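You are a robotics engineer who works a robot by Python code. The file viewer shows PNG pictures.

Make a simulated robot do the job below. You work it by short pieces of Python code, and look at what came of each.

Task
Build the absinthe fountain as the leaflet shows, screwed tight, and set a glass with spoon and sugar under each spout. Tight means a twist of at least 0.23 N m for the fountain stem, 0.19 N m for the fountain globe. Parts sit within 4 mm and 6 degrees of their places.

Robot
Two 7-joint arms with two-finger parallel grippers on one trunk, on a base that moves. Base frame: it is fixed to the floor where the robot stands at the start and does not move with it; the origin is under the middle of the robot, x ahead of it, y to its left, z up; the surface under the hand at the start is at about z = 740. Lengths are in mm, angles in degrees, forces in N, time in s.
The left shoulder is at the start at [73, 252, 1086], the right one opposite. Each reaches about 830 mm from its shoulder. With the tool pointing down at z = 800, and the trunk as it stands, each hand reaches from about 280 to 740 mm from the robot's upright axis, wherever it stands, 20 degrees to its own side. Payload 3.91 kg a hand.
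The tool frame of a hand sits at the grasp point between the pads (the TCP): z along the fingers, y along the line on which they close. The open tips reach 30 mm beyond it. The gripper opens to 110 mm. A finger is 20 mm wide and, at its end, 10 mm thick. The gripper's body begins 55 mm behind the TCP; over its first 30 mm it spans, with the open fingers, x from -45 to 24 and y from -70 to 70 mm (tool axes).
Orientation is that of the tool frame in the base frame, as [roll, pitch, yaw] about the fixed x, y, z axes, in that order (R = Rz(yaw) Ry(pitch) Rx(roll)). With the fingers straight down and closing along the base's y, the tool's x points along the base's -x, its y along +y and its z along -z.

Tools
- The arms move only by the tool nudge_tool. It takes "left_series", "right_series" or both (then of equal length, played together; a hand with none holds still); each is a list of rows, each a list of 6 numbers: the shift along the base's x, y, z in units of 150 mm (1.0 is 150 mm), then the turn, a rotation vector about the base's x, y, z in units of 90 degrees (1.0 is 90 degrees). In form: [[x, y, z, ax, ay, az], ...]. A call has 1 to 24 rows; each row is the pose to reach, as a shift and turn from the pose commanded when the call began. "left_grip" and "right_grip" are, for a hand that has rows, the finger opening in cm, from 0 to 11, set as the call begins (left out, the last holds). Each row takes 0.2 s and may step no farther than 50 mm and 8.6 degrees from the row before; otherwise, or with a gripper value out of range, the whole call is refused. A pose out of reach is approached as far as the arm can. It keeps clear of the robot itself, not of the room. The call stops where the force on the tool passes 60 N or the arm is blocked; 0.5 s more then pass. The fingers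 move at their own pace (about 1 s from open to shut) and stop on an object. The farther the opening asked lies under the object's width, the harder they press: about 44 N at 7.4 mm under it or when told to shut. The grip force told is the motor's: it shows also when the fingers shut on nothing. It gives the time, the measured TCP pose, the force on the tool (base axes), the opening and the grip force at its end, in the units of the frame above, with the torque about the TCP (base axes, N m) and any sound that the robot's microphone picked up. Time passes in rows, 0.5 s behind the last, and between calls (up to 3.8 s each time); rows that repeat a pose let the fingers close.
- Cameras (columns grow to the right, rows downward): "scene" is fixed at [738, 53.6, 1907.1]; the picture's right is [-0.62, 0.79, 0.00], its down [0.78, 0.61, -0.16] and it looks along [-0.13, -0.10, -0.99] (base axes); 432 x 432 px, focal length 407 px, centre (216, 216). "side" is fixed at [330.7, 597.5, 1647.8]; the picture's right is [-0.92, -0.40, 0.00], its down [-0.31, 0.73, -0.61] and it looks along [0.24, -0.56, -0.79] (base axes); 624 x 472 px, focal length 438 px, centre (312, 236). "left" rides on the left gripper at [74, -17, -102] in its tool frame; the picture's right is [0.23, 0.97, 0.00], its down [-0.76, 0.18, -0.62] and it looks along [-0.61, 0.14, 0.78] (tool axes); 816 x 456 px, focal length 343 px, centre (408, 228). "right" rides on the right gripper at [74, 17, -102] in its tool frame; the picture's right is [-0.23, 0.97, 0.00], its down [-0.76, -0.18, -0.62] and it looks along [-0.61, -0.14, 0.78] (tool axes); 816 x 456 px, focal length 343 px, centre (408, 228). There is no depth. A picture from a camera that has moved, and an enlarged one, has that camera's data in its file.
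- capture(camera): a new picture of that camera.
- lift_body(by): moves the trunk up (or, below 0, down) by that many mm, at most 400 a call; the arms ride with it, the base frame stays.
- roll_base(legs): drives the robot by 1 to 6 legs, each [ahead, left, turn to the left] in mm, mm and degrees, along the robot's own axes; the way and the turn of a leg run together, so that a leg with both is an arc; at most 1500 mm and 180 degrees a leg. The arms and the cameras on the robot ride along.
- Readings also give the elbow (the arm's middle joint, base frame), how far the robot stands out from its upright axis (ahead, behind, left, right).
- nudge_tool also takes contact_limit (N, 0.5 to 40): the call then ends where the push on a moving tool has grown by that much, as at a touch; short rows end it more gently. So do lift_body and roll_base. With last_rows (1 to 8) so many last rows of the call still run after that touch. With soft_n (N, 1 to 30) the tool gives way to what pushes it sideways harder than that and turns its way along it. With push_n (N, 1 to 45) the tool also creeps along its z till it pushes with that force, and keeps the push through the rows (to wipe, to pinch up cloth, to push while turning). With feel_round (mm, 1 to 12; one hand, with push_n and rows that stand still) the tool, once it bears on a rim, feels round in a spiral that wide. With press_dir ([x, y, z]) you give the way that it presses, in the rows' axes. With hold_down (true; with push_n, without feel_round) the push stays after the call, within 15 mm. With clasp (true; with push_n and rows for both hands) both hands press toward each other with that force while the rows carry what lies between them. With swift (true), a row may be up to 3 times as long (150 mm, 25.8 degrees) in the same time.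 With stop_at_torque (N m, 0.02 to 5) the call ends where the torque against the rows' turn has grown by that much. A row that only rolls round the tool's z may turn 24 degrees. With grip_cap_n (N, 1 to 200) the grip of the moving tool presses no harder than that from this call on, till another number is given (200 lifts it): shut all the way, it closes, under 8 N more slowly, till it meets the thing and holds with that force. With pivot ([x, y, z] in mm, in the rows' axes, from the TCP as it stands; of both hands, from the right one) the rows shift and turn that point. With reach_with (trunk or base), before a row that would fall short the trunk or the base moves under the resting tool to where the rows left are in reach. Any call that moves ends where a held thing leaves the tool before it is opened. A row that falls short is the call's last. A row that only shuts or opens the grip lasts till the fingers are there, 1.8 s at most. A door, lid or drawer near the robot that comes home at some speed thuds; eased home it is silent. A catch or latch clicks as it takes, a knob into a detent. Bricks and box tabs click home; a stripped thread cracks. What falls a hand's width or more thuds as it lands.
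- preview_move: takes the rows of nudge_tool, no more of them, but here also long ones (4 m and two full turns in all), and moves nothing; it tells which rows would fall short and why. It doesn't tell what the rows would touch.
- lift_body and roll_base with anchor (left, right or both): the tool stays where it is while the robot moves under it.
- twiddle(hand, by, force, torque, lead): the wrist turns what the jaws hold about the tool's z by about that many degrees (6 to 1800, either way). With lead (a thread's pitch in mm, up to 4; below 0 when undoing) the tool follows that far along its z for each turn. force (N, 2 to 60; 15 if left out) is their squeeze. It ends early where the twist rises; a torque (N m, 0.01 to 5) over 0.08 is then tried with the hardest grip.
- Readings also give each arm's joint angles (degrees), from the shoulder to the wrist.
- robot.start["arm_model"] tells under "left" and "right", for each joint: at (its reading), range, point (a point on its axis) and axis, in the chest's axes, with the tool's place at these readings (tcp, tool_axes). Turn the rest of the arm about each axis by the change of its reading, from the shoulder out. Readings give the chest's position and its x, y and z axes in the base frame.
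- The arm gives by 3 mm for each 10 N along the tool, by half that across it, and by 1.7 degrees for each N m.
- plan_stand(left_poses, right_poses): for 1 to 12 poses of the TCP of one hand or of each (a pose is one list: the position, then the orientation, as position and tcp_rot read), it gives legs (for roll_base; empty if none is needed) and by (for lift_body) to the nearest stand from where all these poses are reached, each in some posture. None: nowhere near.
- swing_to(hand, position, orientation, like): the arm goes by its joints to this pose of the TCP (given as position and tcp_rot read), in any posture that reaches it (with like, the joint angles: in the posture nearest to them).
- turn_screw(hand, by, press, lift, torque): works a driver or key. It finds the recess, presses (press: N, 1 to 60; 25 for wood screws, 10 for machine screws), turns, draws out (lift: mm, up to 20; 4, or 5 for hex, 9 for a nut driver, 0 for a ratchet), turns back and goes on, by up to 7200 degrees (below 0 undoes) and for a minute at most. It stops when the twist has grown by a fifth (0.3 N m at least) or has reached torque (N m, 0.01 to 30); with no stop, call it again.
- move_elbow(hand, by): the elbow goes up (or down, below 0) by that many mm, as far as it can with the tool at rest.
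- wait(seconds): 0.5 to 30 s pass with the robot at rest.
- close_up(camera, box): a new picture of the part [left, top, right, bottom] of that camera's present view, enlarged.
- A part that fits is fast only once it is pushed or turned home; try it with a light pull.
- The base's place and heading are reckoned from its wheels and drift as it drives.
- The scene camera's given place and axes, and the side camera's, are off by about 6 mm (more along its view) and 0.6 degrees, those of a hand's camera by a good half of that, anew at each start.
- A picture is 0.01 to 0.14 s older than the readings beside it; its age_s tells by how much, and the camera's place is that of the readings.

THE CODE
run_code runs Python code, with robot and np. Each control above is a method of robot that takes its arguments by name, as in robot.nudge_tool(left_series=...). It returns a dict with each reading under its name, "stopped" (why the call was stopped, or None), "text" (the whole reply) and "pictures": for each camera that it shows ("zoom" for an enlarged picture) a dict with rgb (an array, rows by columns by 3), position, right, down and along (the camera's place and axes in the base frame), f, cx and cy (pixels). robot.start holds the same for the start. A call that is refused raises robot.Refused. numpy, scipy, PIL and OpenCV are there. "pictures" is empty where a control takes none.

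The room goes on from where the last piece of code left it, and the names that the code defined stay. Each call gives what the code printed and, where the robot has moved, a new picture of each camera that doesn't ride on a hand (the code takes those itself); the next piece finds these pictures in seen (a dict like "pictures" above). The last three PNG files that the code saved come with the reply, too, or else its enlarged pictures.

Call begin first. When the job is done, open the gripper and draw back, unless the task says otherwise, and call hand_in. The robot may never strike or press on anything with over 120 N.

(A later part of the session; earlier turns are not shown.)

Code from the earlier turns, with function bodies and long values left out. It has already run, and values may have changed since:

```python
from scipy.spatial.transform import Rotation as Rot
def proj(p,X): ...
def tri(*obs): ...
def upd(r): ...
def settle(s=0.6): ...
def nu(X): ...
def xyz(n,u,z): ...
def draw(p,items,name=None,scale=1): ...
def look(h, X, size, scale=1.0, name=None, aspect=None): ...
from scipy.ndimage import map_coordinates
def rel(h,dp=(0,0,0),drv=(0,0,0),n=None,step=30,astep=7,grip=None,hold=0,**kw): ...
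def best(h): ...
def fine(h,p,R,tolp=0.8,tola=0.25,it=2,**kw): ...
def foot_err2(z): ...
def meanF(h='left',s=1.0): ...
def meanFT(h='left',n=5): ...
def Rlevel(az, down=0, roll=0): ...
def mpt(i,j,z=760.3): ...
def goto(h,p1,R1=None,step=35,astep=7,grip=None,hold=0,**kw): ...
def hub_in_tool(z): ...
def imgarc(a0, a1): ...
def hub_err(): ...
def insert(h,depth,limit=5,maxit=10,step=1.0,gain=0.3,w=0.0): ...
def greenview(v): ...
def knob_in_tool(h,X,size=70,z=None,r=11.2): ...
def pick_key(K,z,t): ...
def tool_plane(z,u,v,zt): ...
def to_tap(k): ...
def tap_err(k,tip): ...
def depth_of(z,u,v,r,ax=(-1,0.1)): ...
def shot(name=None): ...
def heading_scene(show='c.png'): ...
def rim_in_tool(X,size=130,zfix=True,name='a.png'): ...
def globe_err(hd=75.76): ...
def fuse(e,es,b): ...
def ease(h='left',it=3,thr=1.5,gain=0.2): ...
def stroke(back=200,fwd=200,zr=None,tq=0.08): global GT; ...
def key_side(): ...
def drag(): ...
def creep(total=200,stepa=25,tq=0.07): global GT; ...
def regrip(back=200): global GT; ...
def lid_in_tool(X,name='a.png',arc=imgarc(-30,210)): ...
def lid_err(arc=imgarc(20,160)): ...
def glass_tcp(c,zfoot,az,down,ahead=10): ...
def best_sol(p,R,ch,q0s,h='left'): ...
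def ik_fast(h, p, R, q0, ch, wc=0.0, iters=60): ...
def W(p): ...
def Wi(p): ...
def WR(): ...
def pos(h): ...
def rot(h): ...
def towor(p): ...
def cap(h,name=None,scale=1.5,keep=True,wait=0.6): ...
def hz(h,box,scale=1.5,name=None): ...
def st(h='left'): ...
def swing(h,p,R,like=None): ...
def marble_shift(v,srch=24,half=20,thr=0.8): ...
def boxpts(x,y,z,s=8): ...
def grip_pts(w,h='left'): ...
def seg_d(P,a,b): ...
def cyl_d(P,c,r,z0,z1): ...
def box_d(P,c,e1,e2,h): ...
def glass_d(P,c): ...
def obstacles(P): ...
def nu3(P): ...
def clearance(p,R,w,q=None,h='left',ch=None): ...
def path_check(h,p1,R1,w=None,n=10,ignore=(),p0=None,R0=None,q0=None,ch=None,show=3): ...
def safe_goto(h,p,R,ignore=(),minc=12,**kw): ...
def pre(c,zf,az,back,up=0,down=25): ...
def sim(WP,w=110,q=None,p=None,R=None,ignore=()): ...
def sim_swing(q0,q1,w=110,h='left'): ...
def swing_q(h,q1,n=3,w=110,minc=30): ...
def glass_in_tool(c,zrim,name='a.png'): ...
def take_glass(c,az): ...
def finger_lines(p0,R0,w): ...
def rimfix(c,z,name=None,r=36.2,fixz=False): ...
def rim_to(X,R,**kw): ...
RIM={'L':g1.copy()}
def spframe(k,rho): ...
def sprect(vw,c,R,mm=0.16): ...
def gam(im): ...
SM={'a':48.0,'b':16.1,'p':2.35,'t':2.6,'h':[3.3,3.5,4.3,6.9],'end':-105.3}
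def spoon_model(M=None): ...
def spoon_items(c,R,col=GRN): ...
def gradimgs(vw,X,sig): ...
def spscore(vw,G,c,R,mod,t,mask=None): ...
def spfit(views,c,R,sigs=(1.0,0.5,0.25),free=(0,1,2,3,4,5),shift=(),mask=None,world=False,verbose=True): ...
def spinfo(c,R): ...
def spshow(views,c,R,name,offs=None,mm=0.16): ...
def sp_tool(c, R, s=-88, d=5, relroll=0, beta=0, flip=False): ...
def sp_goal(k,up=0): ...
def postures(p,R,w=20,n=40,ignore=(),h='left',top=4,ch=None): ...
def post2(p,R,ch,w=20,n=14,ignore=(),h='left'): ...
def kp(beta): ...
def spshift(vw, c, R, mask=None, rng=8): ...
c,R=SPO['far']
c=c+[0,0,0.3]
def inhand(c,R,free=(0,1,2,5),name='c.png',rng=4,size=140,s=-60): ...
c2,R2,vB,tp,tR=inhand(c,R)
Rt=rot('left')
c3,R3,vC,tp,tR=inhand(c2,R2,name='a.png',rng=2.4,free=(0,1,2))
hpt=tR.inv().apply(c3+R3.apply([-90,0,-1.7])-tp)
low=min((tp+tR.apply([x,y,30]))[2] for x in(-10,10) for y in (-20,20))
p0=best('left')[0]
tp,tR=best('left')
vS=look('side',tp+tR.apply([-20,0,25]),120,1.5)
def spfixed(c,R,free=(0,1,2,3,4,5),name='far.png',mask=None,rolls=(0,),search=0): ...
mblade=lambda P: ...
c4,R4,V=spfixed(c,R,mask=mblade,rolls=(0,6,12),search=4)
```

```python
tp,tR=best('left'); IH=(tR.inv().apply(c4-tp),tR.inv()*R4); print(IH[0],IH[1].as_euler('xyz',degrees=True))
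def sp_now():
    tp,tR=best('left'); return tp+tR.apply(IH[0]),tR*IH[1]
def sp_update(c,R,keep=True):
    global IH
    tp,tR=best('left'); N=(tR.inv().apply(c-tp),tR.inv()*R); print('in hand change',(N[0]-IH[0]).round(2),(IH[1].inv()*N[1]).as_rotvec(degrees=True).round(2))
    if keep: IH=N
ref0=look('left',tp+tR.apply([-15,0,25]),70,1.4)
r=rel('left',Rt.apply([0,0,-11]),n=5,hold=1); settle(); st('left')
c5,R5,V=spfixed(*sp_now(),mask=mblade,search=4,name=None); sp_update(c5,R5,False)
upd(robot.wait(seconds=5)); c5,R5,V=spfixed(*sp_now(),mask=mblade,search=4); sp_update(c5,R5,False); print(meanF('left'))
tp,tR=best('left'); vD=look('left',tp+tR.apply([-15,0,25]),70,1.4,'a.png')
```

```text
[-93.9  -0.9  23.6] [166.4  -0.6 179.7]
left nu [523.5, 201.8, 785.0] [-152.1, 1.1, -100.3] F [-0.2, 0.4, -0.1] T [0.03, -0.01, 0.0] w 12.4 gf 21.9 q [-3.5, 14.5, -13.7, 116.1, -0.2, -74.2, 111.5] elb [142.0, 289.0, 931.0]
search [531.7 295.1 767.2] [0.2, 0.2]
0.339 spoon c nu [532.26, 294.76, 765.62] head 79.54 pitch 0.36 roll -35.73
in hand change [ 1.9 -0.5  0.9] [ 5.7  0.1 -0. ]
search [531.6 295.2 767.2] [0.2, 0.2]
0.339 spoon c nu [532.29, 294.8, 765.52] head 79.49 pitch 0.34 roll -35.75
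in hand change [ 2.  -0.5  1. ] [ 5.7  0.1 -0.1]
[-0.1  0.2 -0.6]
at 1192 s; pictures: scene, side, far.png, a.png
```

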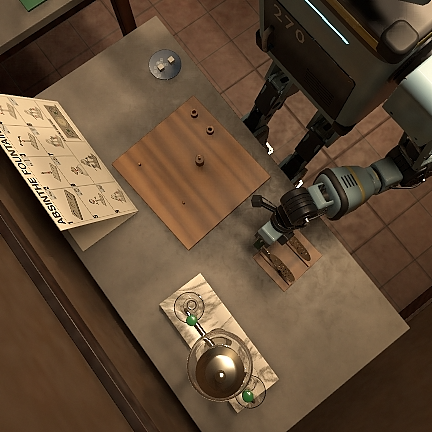

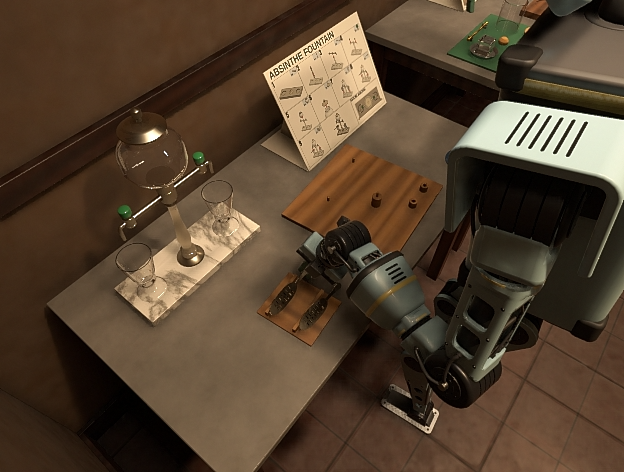

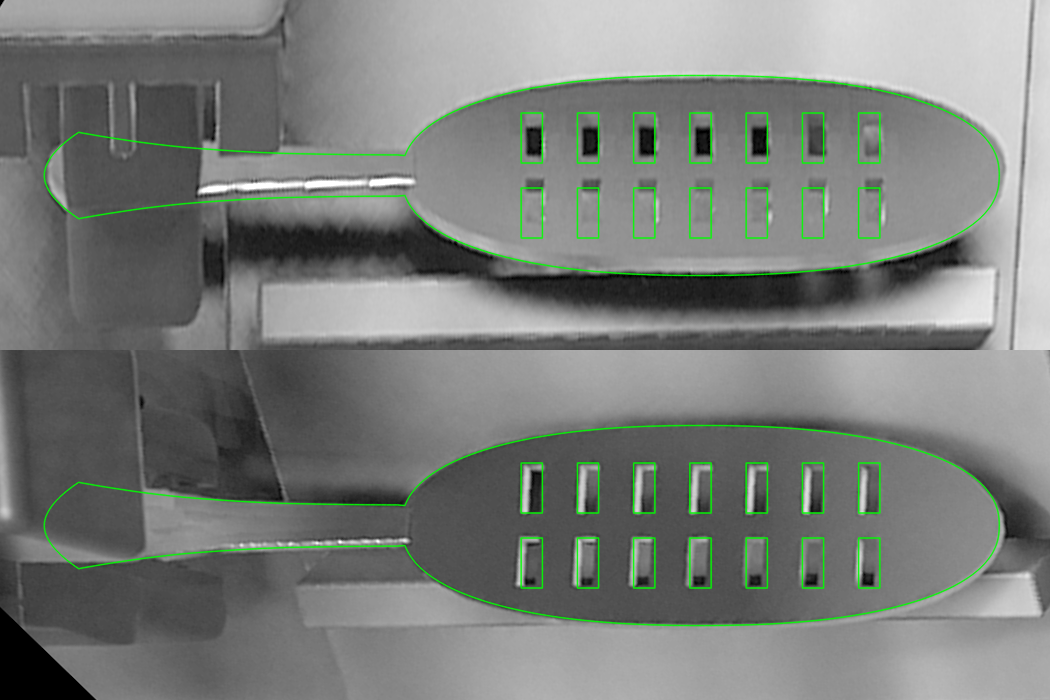

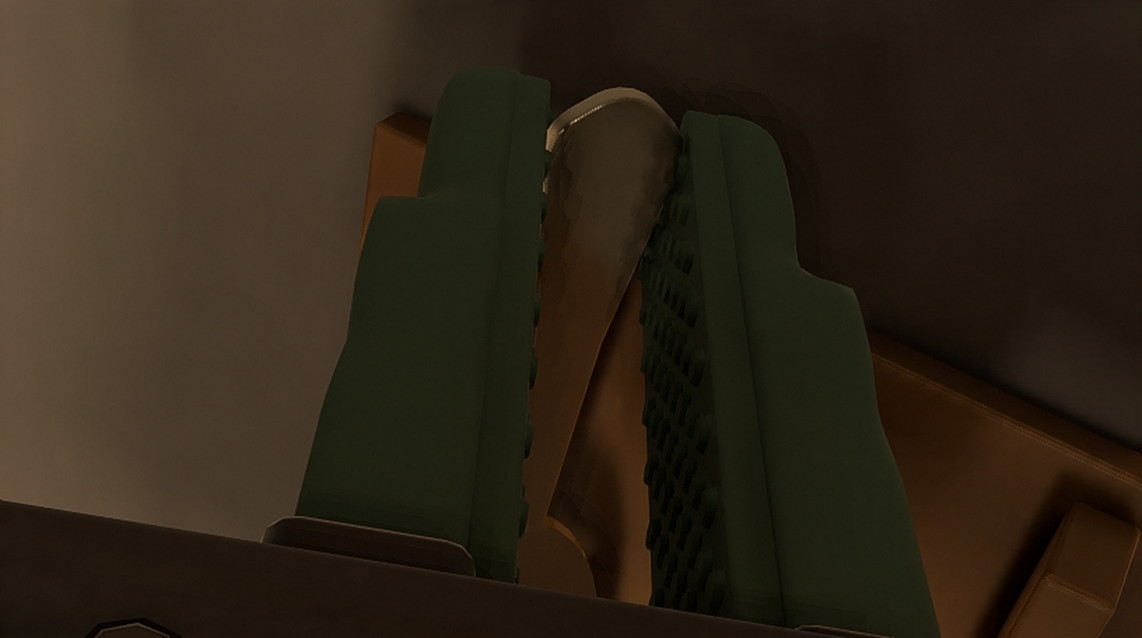

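```python
_gp=globals().get('_gp',grip_pts); HELD=[None]
def grip_pts(w,h='left'):
    F,B=_gp(w,h)
    if HELD[0] is not None and h=='left': F=np.vstack([F,HELD[0]])
    return F,B
def hold_spoon():
    P=spoon_model()[0][::4]; HELD[0]=IH[0]+IH[1].apply(np.vstack([P,P-[0,0,3]]))
hold_spoon()
# give the slots more weight in the score
def spscore(vw,G,c,R,mod,t,mask=None,ws=1.6):
    P,T,SL,ST,_=mod
    if mask is not None: k=mask(P);P=P[k];T=T[k]; k=mask(SL);SL=SL[k];ST=ST[k]
    Pw=c+R.apply(P);Tw=R.apply(T); n=R.apply([0,0,1]); m=np.cross(Tw,n); d=Pw-vw['position']; d/=np.linalg.norm(d,axis=1)[:,None]
    wv=np.clip(-(m*d).sum(1)*4,0,1)
    A=np.vstack([Pw,Pw-t*n]+([c+R.apply(SL)] if len(SL) else []));B=np.vstack([Tw,Tw]+([R.apply(ST)] if len(SL) else []));w=np.r_[np.ones(len(P)),wv*0.7,np.ones(len(SL))*ws]
    uv=proj(vw,A);tv=proj(vw,A+B*0.5)-uv; tv/=np.linalg.norm(tv,axis=1)[:,None]+1e-9; uv=uv-0.5
    gx=map_coordinates(G[0],[uv[:,1],uv[:,0]],order=1);gy=map_coordinates(G[1],[uv[:,1],uv[:,0]],order=1)
    return (w*np.sqrt(np.abs(gx*tv[:,1]-gy*tv[:,0])+1e-3)).sum()/w.sum()
c5,R5,o=spfit(V,*sp_now(),mask=mblade,sigs=(.4,.25)); sp_update(c5,R5,False)
def tool_for(c,R):
    Rt=R*IH[1].inv(); return c-Rt.apply(IH[0]),Rt
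def sp_way(k,back,up):
    c,R=sp_goal(k,up); return tool_for(c-R.apply([back,0,0]),R)
WP=[(pos('left')+Rt.apply([0,0,-25])+[0,0,15],rot('left')),(xyz(560,170,870),Rot.from_rotvec(0.3*(sp_way('R',0,0)[1]*rot('left').inv()).as_rotvec())*rot('left')),sp_way('R',170,14),sp_way('R',100,14),sp_way('R',0,14),sp_way('R',0,4)]
sim(WP,w=13)
```

```text
spoon c nu [531.45, 295.34, 767.19] head 79.58 pitch 0.36 roll -41.34
   score 0.342 shifts []
in hand change [ 1.4 -0.6 -0.8] [ 0.1  0.  -0. ]
  clear [(('finger', 'rack'), -16), (('finger', 'table'), 14), (('body', 'rack'), 38)] q [-5, 14, -13, 124, 0, -81, 111] mg 20 e 0
    at [512. 201. 822.] elb [136. 290. 931.]
  clear [(('finger', 'rack'), 20), (('finger', 'table'), 52), (('body', 'rack'), 77)] q [15, 14, -19, 118, 9, -104, 100] mg 11 e 0
    at [560. 170. 870.] elb [248. 284. 932.]
  clear [(('body', 'leaflet'), 20), (('forearm', 'leaflet'), 37), (('wrist', 'leaflet'), 37)] q [72, 15, -76, 85, 67, -107, 110] mg 0 e 6
    at [599.  33. 931.] elb [ 480.  272. 1108.]
  clear [(('body', 'leaflet'), 20), (('finger', 'G1'), 21), (('forearm', 'leaflet'), 37)] q [87, 18, -96, 77, 83, -92, 102] mg 11 e 0
    at [650.  81. 931.] elb [ 502.  292. 1183.]
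  clear [(('finger', 'G1'), 14), (('finger', 'spout'), 42), (('body', 'manifold'), 44)] q [89, 17, -97, 56, 85, -90, 83] mg 24 e 0
    at [723. 149. 931.] elb [ 505.  286. 1190.]
  clear [(('finger', 'G1'), 4), (('body', 'manifold'), 43), (('finger', 'spout'), 44)] q [88, 17, -97, 55, 85, -89, 83] mg 25 e 0
    at [723. 149. 921.] elb [ 505.  283. 1186.]
at 1193 s; pictures: scene, side
```

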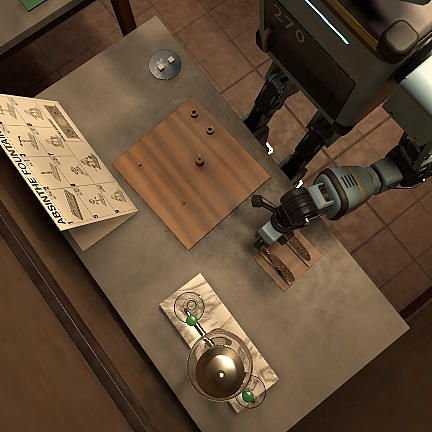

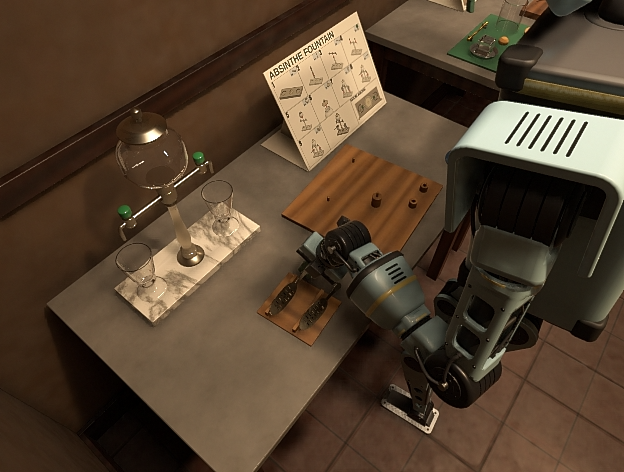

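```python
Rp=sp_way('R',0,0)[1]; R0_=rot('left')
def Rf(f): return Rot.from_rotvec(f*(Rp*R0_.inv()).as_rotvec())*R0_
first=(pos('left')+Rt.apply([0,0,-25])+[0,0,15],R0_)
for route in ([(xyz(590,210,900),Rf(0.15)),(xyz(630,200,931),Rf(0.55)),(xyz(640,180,931),Rf(1))],
              [(xyz(580,250,900),Rf(0.15)),(xyz(600,250,931),Rf(0.55)),(xyz(625,200,931),Rf(1))],
              [(xyz(600,170,900),Rf(0.1)),(xyz(660,140,931),Rf(0.5)),(xyz(670,130,931),Rf(1))]):
    print('---'); sim([first]+route+[sp_way('R',70,14),sp_way('R',0,14)],w=13,ignore=('leaflet',))
```

```text
---
  clear [(('finger', 'rack'), -16), (('finger', 'table'), 14), (('body', 'rack'), 38)] q [-5, 14, -13, 124, 0, -81, 111] mg 20 e 0
    at [512. 201. 822.] elb [136. 290. 931.]
  clear [(('finger', 'rack'), 23), (('finger', 'table'), 55), (('body', 'rack'), 80)] q [17, 16, -12, 119, 11, -101, 102] mg 14 e 0
    at [590. 210. 900.] elb [259. 298. 938.]
  clear [(('finger', 'stem'), 78), (('finger', 'G1'), 86), (('finger', 'rack'), 97)] q [46, 33, -40, 103, 43, -106, 106] mg 7 e 0
    at [630. 200. 931.] elb [ 377.  379. 1035.]
  clear [(('finger', 'G1'), 33), (('finger', 'stem'), 57), (('finger', 'spout'), 76)] q [78, 33, -83, 86, 74, -98, 95] mg 10 e 0
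    at [640. 180. 931.] elb [ 461.  373. 1152.]
  clear [(('finger', 'G1'), 14), (('finger', 'spout'), 45), (('finger', 'stem'), 62)] q [87, 19, -95, 72, 82, -92, 97] mg 18 e 0
    at [672. 101. 931.] elb [ 502.  295. 1182.]
  clear [(('finger', 'G1'), 14), (('finger', 'spout'), 42), (('body', 'manifold'), 44)] q [88, 17, -96, 56, 84, -90, 83] mg 23 e 0
    at [723. 149. 931.] elb [ 505.  286. 1188.]
---
  clear [(('finger', 'rack'), -16), (('finger', 'table'), 14), (('body', 'rack'), 38)] q [-5, 14, -13, 124, 0, -81, 111] mg 20 e 0
    at [512. 201. 822.] elb [136. 290. 931.]
  clear [(('finger', 'rack'), 23), (('finger', 'table'), 55), (('body', 'rack'), 80)] q [14, 21, -8, 120, 16, -100, 101] mg 15 e 0
    at [580. 250. 900.] elb [242. 327. 944.]
  clear [(('finger', 'rack'), 96), (('forearm', 'globe'), 104), (('wrist', 'globe'), 105)] q [42, 43, -37, 110, 48, -103, 106] mg 10 e 0
    at [600. 250. 931.] elb [ 342.  428. 1050.]
  clear [(('finger', 'G1'), 56), (('finger', 'stem'), 58), (('forearm', 'globe'), 86)] q [77, 38, -81, 91, 73, -99, 96] mg 12 e 0
    at [625. 200. 931.] elb [ 447.  394. 1150.]
  clear [(('finger', 'G1'), 14), (('finger', 'spout'), 45), (('finger', 'stem'), 60)] q [87, 19, -95, 72, 83, -92, 97] mg 18 e 0
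    at [672. 101. 931.] elb [ 502.  295. 1182.]
  clear [(('finger', 'G1'), 14), (('finger', 'spout'), 42), (('body', 'manifold'), 44)] q [88, 17, -96, 56, 84, -90, 83] mg 23 e 0
    at [723. 149. 931.] elb [ 505.  286. 1188.]
---
  clear [(('finger', 'rack'), -16), (('finger', 'table'), 14), (('body', 'rack'), 38)] q [-5, 14, -13, 124, 0, -81, 111] mg 20 e 0
    at [512. 201. 822.] elb [136. 290. 931.]
  clear [(('finger', 'rack'), 23), (('finger', 'table'), 55), (('body', 'rack'), 79)] q [18, 10, -16, 117, 4, -100, 105] mg 15 e 0
    at [600. 170. 900.] elb [267. 264. 933.]
  clear [(('finger', 'G1'), 46), (('finger', 'spout'), 74), (('finger', 'tap'), 75)] q [45, 17, -33, 96, 28, -110, 102] mg 4 e 0
    at [660. 140. 931.] elb [ 395.  296. 1006.]
  clear [(('finger', 'G1'), 15), (('finger', 'spout'), 43), (('finger', 'tap'), 60)] q [77, 23, -79, 75, 70, -101, 93] mg 5 e 0
    at [670. 130. 931.] elb [ 483.  316. 1140.]
  clear [(('finger', 'G1'), 14), (('finger', 'spout'), 43), (('finger', 'tap'), 64)] q [87, 19, -94, 72, 82, -92, 97] mg 16 e 0
    at [672. 101. 931.] elb [ 501.  295. 1181.]
  clear [(('finger', 'G1'), 14), (('finger', 'spout'), 42), (('body', 'manifold'), 44)] q [88, 17, -95, 56, 83, -90, 83] mg 23 e 0
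    at [723. 149. 931.] elb [ 505.  286. 1187.]
at 1193 s; pictures: none, as the robot has not moved
```

```python
route=[first,(xyz(580,250,900),Rf(0.15)),(xyz(600,250,931),Rf(0.55)),(xyz(625,200,931),Rf(1))]
for i,(p,R) in enumerate(route):
    safe_goto('left',p,R,ignore=('leaflet',)+(('rack',) if i==0 else ()),step=12,astep=2.5); st('left')
c6,R6,V=spfixed(*sp_now(),mask=mblade,search=4); sp_update(c6,R6,False)
tp,tR=best('left'); vD=look('left',tp+tR.apply([-15,0,25]),70,1.4,'a.png')
```

```text
left nu [510.7, 199.7, 822.0] [-152.1, 1.1, -100.3] F [-0.1, -0.1, -0.1] T [-0.03, 0.01, 0.0] w 12.4 gf 21.7 q [-4.7, 15.7, -13.6, 123.8, 0.4, -80.6, 112.0] elb [139.0, 296.0, 935.0]
left nu [581.6, 250.2, 901.6] [-158.3, 3.3, -107.7] F [0.3, -0.2, -0.4] T [0.01, -0.01, 0.01] w 12.4 gf 22.0 q [14.9, 21.8, -8.1, 120.4, 17.4, -100.0, 101.7] elb [247.0, 333.0, 942.0]
left nu [599.8, 251.4, 930.9] [-175.1, 5.1, -128.2] F [-0.2, -0.6, -1.4] T [-0.03, 0.0, 0.0] w 12.4 gf 21.7 q [32.4, 30.3, -20.2, 110.0, 34.3, -113.5, 92.7] elb [328.0, 377.0, 991.0]
left nu [624.0, 199.7, 931.2] [166.8, 0.7, -149.8] F [-0.5, -0.2, 0.0] T [-0.02, 0.02, 0.01] w 12.4 gf 21.9 q [57.1, 30.7, -51.2, 91.5, 52.9, -115.5, 86.9] elb [421.0, 363.0, 1067.0]
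search [689.7 268.2 908.6] [0.4, 0.4]
0.344 spoon c nu [689.54, 268.28, 908.94] head 30.47 pitch 0.12 roll -4.13
in hand change [-0.3  0.4 -0.4] [-3.8  0.  -0.1]
at 1208 s; pictures: scene, side, far.png, a.png
```

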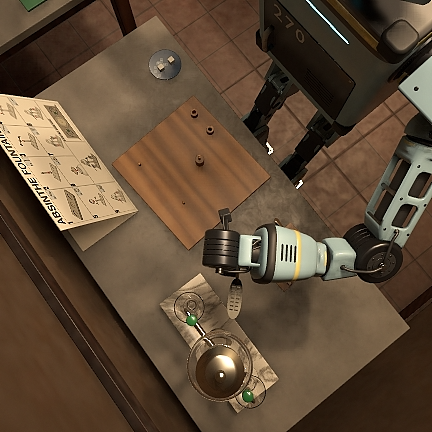

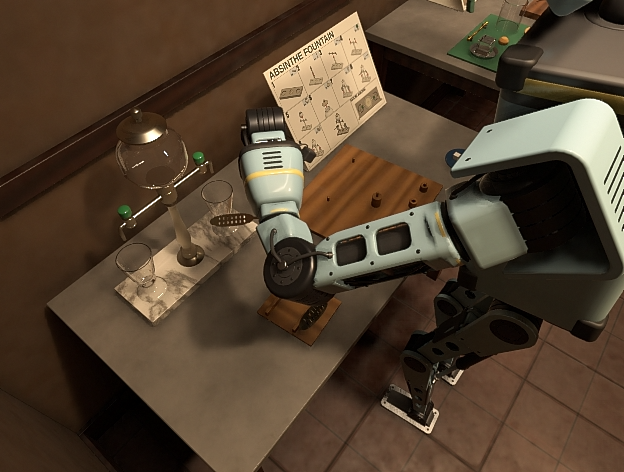

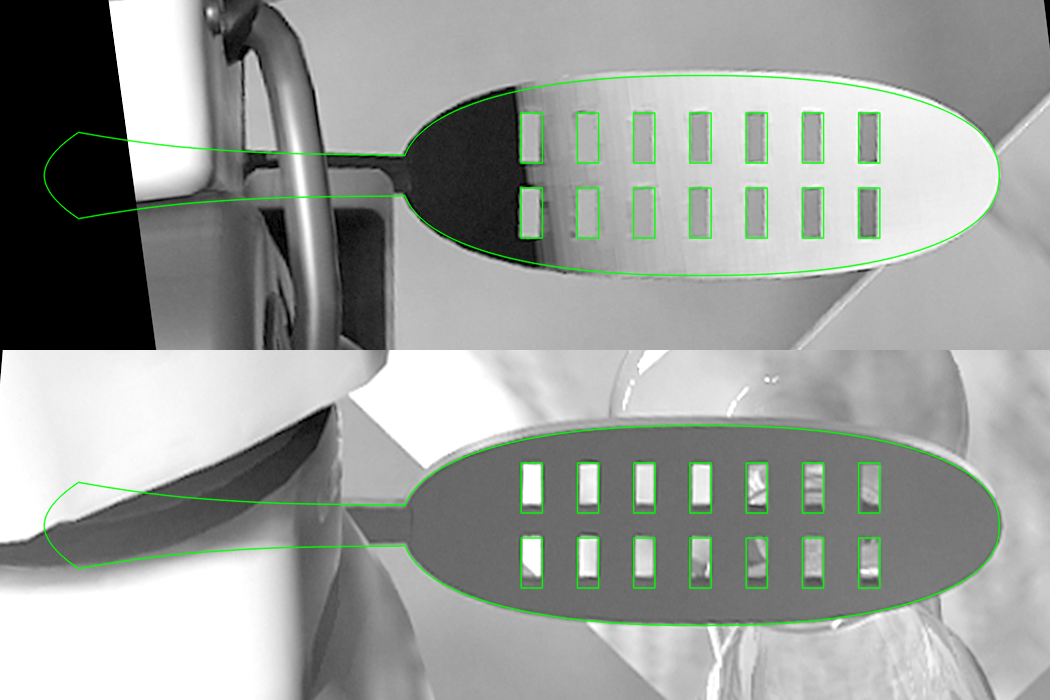

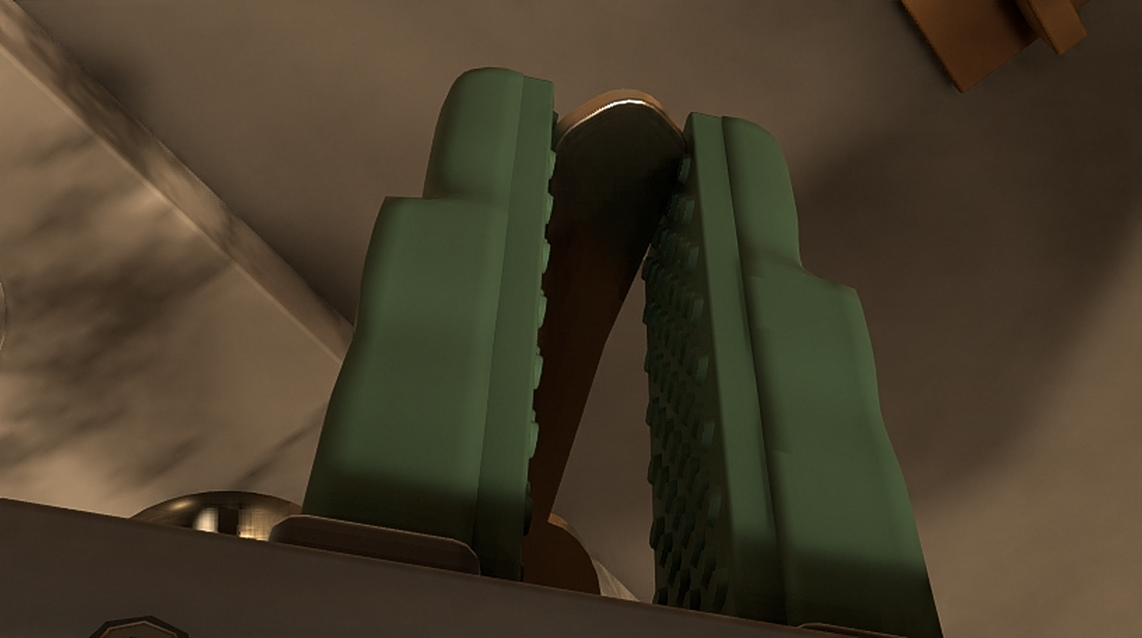

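```python
SM.update(b=16.45)
r=upd(robot.move_elbow(hand='left',by=80)); print(r['stopped']); settle(); st('left')
mb2=lambda P:P[:,0]>-50
c6,R6,V=spfixed(*sp_now(),mask=mb2,search=4,rolls=(0,-4)); sp_update(c6,R6,False)
sim([sp_way('R',70,14),sp_way('R',0,14)],w=13,ignore=('leaflet',))
```

```text
None
left nu [624.9, 200.6, 930.8] [166.6, 0.7, -149.7] F [1.1, 0.4, -0.3] T [0.01, -0.02, 0.0] w 12.4 gf 21.6 q [76.6, 37.7, -81.2, 91.2, 72.9, -98.7, 95.9] elb [447.0, 390.0, 1149.0]
search [690.  267.6 909.3] [0.0, 0.0]
0.374 spoon c nu [689.95, 267.5, 909.2] head 30.54 pitch 0.17 roll -1.73
0.374 spoon c nu [689.95, 267.5, 909.21] head 30.53 pitch 0.14 roll -1.75
in hand change [ 1.  -0.7 -0.9] [-1.6 -0.  -0.1]
  clear [(('finger', 'G1'), 14), (('finger', 'spout'), 45), (('finger', 'stem'), 59)] q [87, 19, -94, 71, 82, -92, 96] mg 18 e 0
    at [672. 101. 931.] elb [ 500.  294. 1182.]
  clear [(('finger', 'G1'), 14), (('finger', 'spout'), 42), (('body', 'manifold'), 44)] q [88, 17, -96, 56, 84, -90, 83] mg 23 e 0
    at [723. 149. 931.] elb [ 504.  284. 1188.]
at 1211 s; pictures: scene, side, far.png
```

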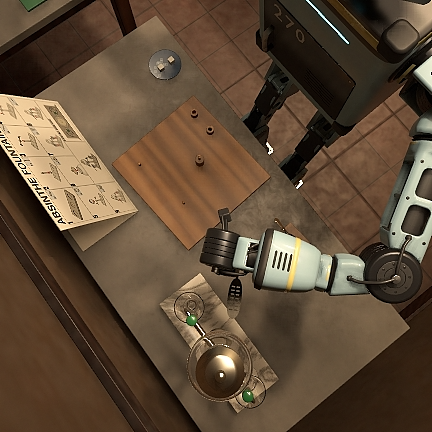

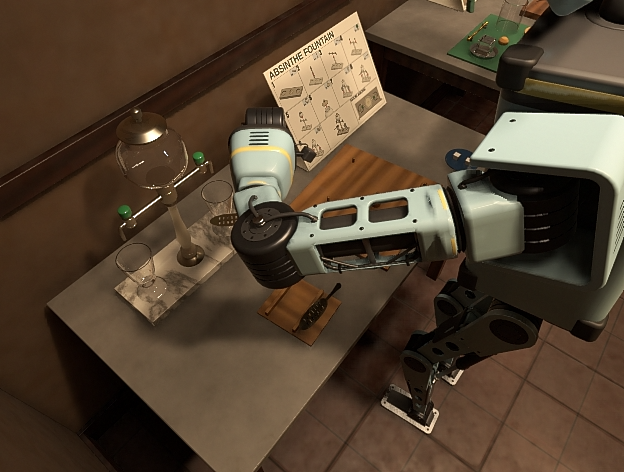

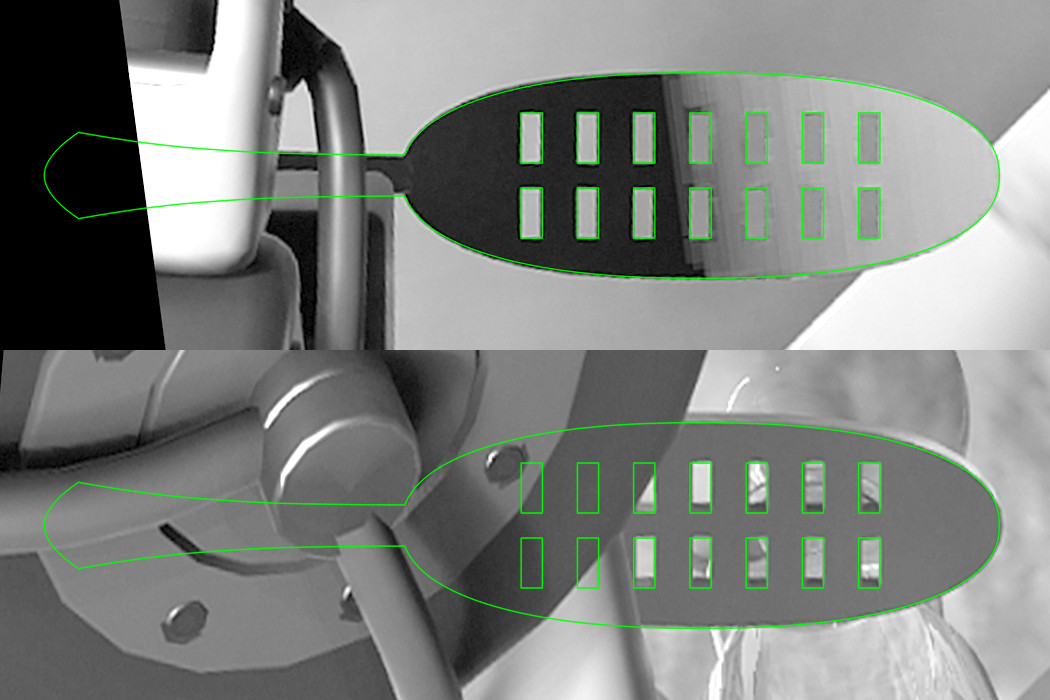

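```python
sp_update(c6,R6); hold_spoon()
p,R=sp_way('R',70,16); safe_goto('left',p,R,ignore=('leaflet',),step=10,minc=10); st('left')
p,R=sp_way('R',0,11); safe_goto('left',p,R,ignore=('leaflet',),step=7,minc=8,contact_limit=3); fine('left',p,R); settle(); st('left')
c7,R7,V=spfixed(*sp_now(),mask=mb2,search=3,free=(0,1,2,4,5)); sp_update(c7,R7,False); print('goal',nu(sp_goal('R',11)[0]))
look('scene',RIM['R'],200,1.6,'a.png')
```

```text
in hand change [ 1.  -0.8 -1. ] [-1.6 -0.  -0.1]
left nu [674.0, 101.7, 931.1] [164.9, 0.7, -150.3] F [-0.3, 0.1, -0.9] T [0.01, 0.01, -0.02] w 12.4 gf 21.9 q [79.8, 17.7, -82.5, 69.9, 72.7, -100.2, 94.3] elb [494.0, 286.0, 1148.0]
left nu [724.8, 149.8, 925.8] [164.6, 0.5, -150.2] F [-0.1, -0.7, 0.2] T [0.03, 0.04, -0.01] w 12.4 gf 21.7 q [81.5, 15.5, -82.0, 53.0, 71.4, -97.5, 79.9] elb [500.0, 275.0, 1161.0]
search [789.7 218.3 905.1] [0.0, 0.0]
0.349 spoon c nu [789.91, 218.05, 905.21] head 29.79 pitch -0.4 roll 0.16
in hand change [-1.   0.7  0.1] [-0.   0.5 -0.3]
goal [789.1 216.7 905.5]
at 1223 s; pictures: scene, side, far.png, a.png
```

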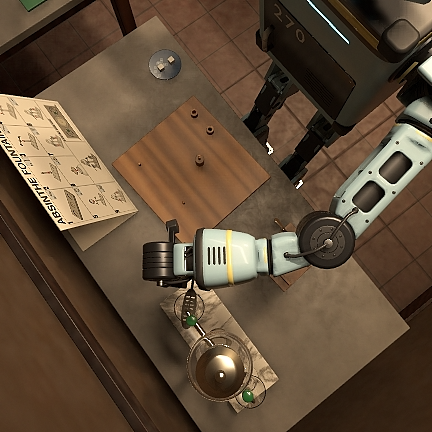

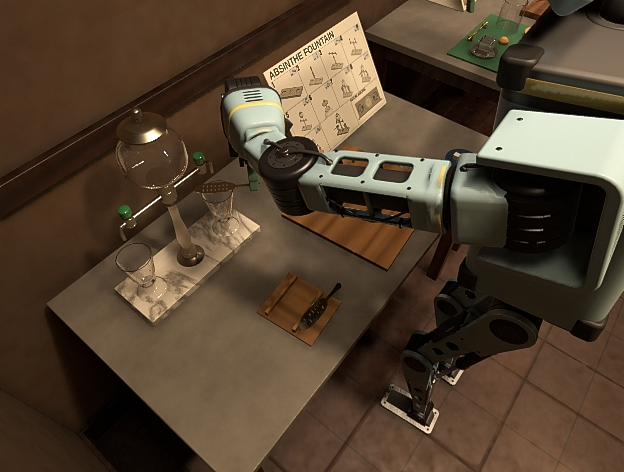

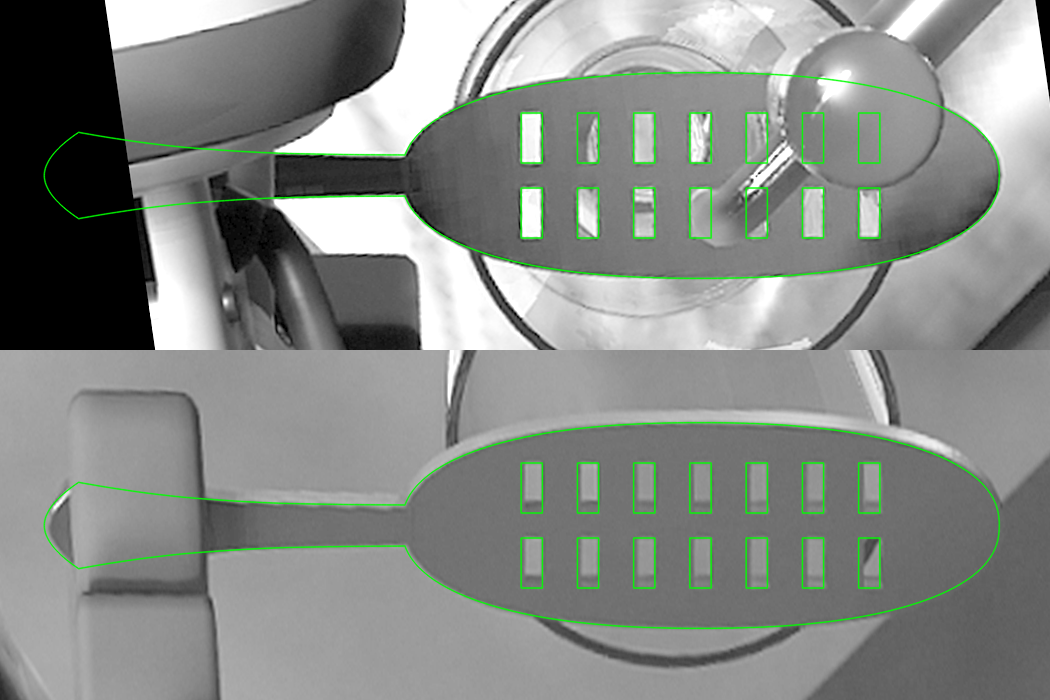

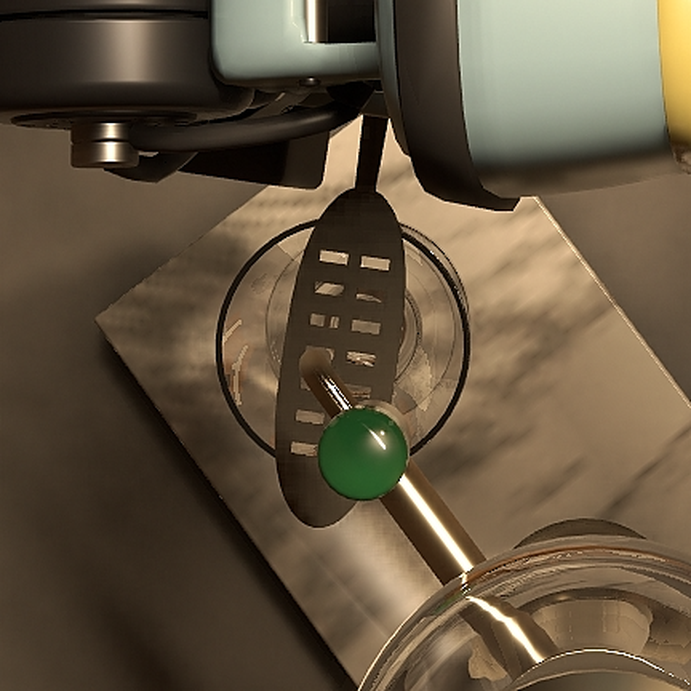

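```python
def sp_step(k,ztop,meas=True,name='far.png',**kw):
    global cS,RS
    cg,Rg_=sp_goal(k); cg=np.r_[cg[:2],ztop]
    dR_=Rg_*RS.inv(); tp=pos('left'); tp2=cg+dR_.apply(tp-cS)
    r=rel('left',tp2-tp,dR_.as_rotvec(degrees=True),step=1.5,hold=1,contact_limit=2,**kw); settle(); st('left'); print('F',meanF('left'))
    if meas:
        cS,RS,V=spfixed(cg,Rg_,mask=mb2,search=3,free=(0,1,2,4,5),name=name); print('err nu',nu(cS-cg))
cS,RS=c7,R7
sp_step('R',897.5)
```

```text
left nu [724.5, 150.9, 920.9] [165.0, 0.5, -149.7] F [-1.0, 0.2, -0.6] T [-0.01, 0.01, 0.0] w 12.4 gf 21.9 q [80.8, 15.3, -81.8, 52.3, 71.0, -96.5, 80.0] elb [496.0, 272.0, 1153.0]
F [ 0.   0.1 -0.2]
search [790.3 218.  897.5] [0.0, 0.0]
0.352 spoon c nu [789.98, 218.12, 897.83] head 30.33 pitch -0.36 roll 0.0
err nu [0.8 1.5 0.3]
at 1227 s; pictures: scene, side, far.png
```

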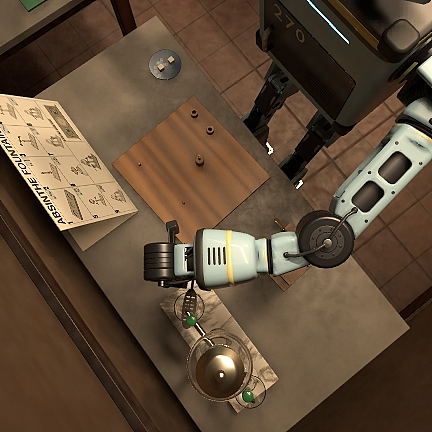

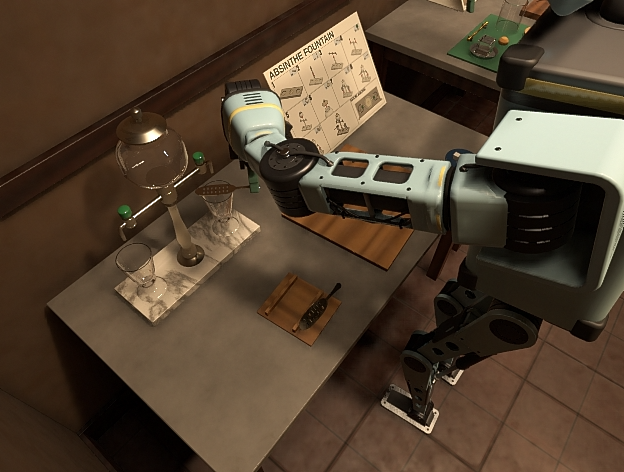

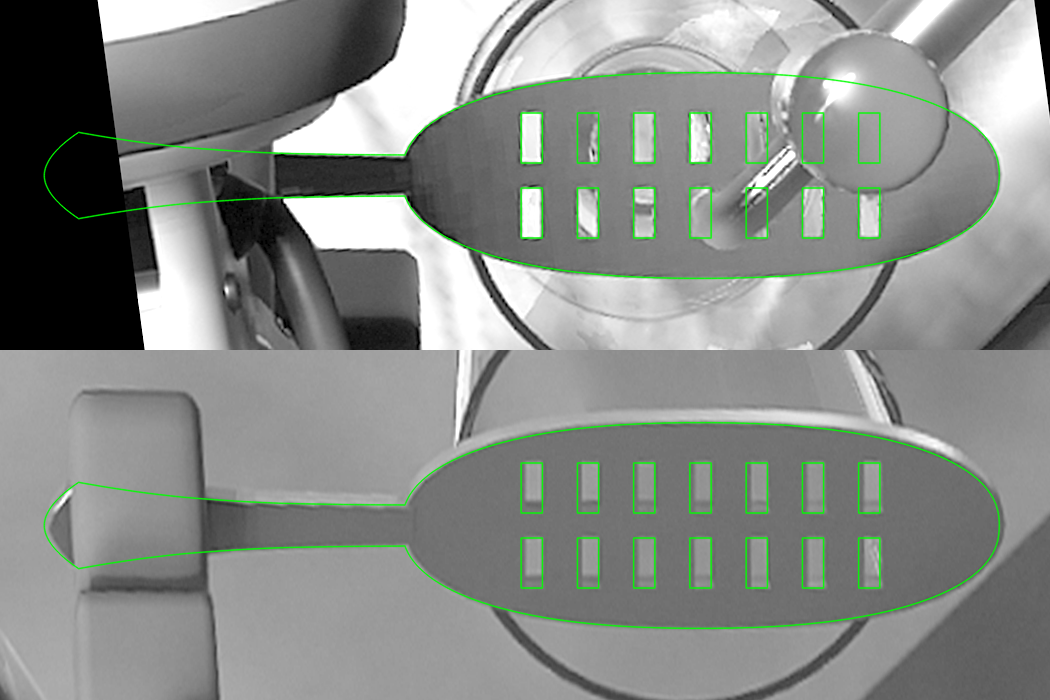

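```python
def sp_shift(k,dz,gain=1.0,name='far.png'):
    global cS,RS
    cg,Rg_=sp_goal(k); d=np.r_[gain*(cg-cS)[:2],dz]
    r=rel('left',d,n=3,hold=2,contact_limit=2); settle(); st('left'); print('F,T',meanFT('left'))
    cS,RS,V=spfixed(cS+d,RS,mask=mb2,search=2.4,free=(0,1,2,4,5),name=name); print('err nu',nu(cS-cg)[:2],'z',cS[2].round(2))
print(meanFT('left'))
sp_shift('R',-1.8)
```

```text
(array([-0.1, -0. , -0.4]), array([-0.,  0.,  0.]))
left nu [724.6, 149.2, 917.4] [165.0, 0.5, -149.7] F [0.9, -0.2, -0.2] T [-0.02, 0.06, 0.0] w 12.4 gf 21.5 q [80.5, 15.3, -81.8, 52.6, 70.9, -96.4, 80.4] elb [498.0, 274.0, 1156.0]
F,T (array([-0.1, -0. , -0.3]), array([-0.,  0.,  0.]))
search [788.9 216.5 895.3] [0.4, 0.4]
0.349 spoon c nu [788.48, 216.51, 895.46] head 30.28 pitch -0.43 roll -0.0
err nu [-0.7 -0.2] z 895.46
at 1233 s; pictures: scene, side, far.png
```

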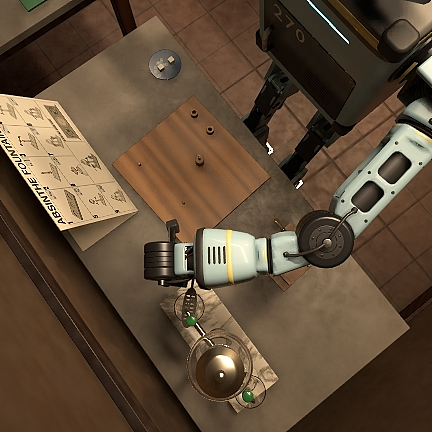

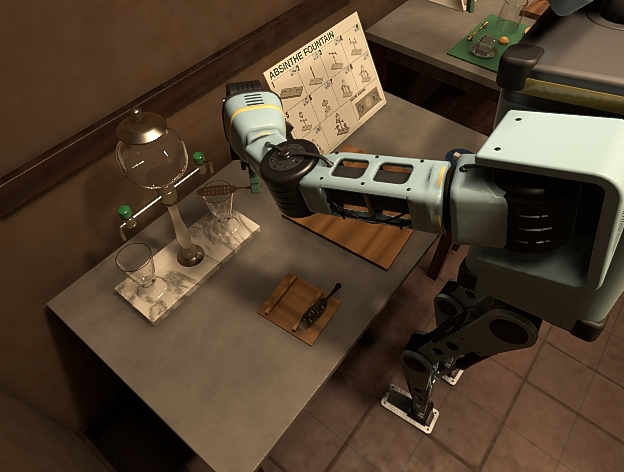

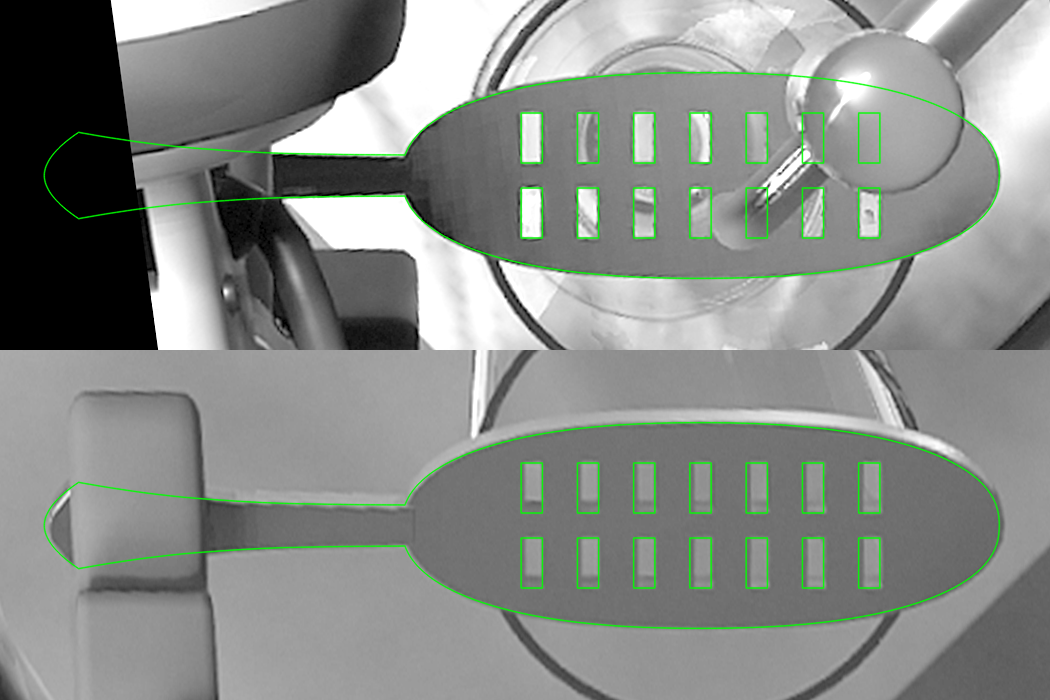

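```python
np.set_printoptions(precision=3,suppress=True)
for i in range(3):
    sp_shift('R',-1.0,gain=0.5 if i==0 else 0)
    F,T=meanFT('left')
    if F[2]>0.15 or cS[2]<893.6: break
np.set_printoptions(precision=1,suppress=True)
```

```text
left nu [725.4, 147.1, 916.9] [165.0, 0.5, -149.7] F [0.2, 1.0, -0.6] T [0.01, 0.07, 0.01] w 12.4 gf 21.8 q [80.6, 15.0, -81.8, 52.2, 70.9, -96.3, 80.2] elb [497.0, 274.0, 1153.0]
F,T (array([-0.024,  0.144, -0.214]), array([-0.018,  0.032,  0.012]))
search [789.256 215.959 895.324] [0.1, 0.1]
0.351 spoon c nu [789.24, 215.99, 895.34] head 30.45 pitch -0.28 roll 0.0
err nu [ 0.094 -0.679] z 895.34
left nu [724.2, 149.3, 914.9] [165.1, 0.6, -149.8] F [-0.2, 0.2, 0.3] T [0.03, -0.06, 0.01] w 12.4 gf 21.6 q [80.4, 14.9, -81.9, 52.0, 70.7, -96.1, 80.2] elb [496.0, 271.0, 1153.0]
F,T (array([-0.106, -0.064,  0.136]), array([ 0.03 , -0.032, -0.008]))
search [789.34  216.033 893.477] [0.1, 0.1]
0.345 spoon c nu [789.26, 216.03, 893.43] head 30.42 pitch -0.22 roll 0.0
err nu [ 0.116 -0.633] z 893.43
at 1247 s; pictures: scene, side, far.png
```

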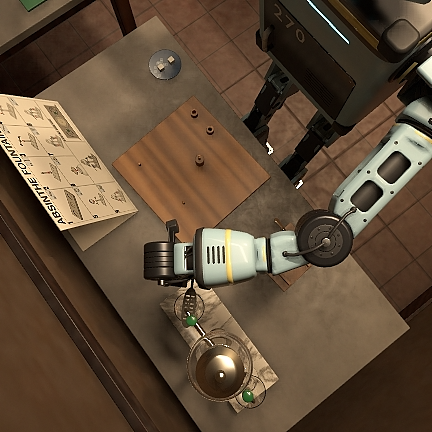

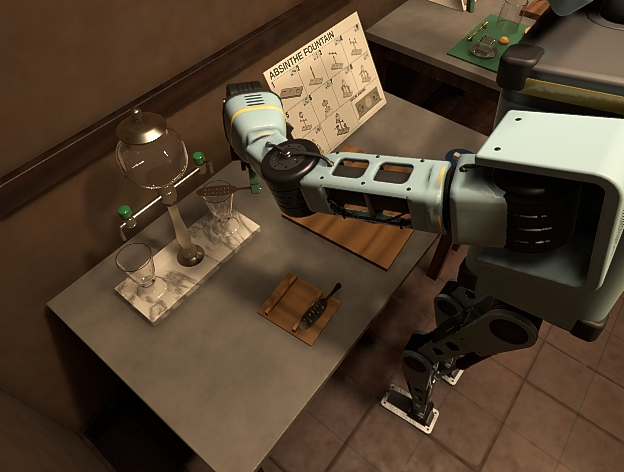

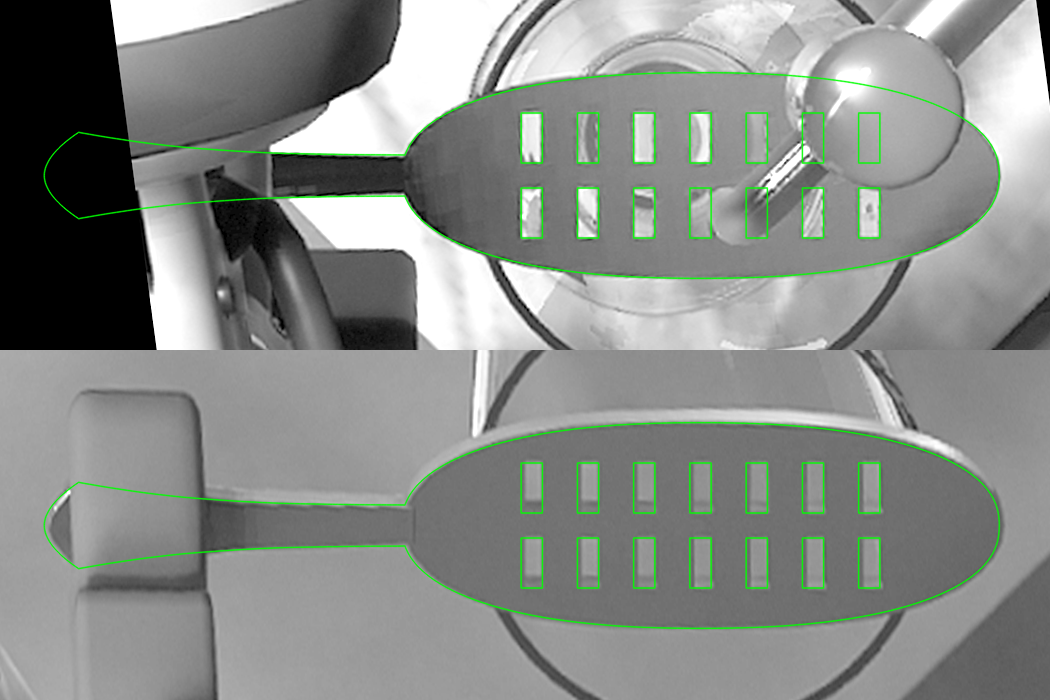

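```python
r=rel('left',grip=2.4,hold=4); settle(); st('left'); HELD[0]=None
cS,RS,V=spfixed(cS,RS,mask=mb2,search=2.4,free=(0,1,2,4,5)); print('err nu',nu(cS-sp_goal('R')[0]))
```

```text
left nu [723.9, 147.5, 915.1] [165.1, 0.6, -149.4] F [0.3, 0.0, 0.4] T [0.02, 0.0, 0.02] w 23.5 gf 0.0 q [80.4, 14.8, -81.8, 51.8, 70.7, -96.1, 80.4] elb [496.0, 271.0, 1153.0]
search [789.3 216.  893.4] [0.0, 0.0]
0.348 spoon c nu [789.17, 216.1, 893.25] head 30.5 pitch -0.01 roll 0.0
err nu [ 0.  -0.6 -1.2]
at 1249 s; pictures: scene, side, far.png
```

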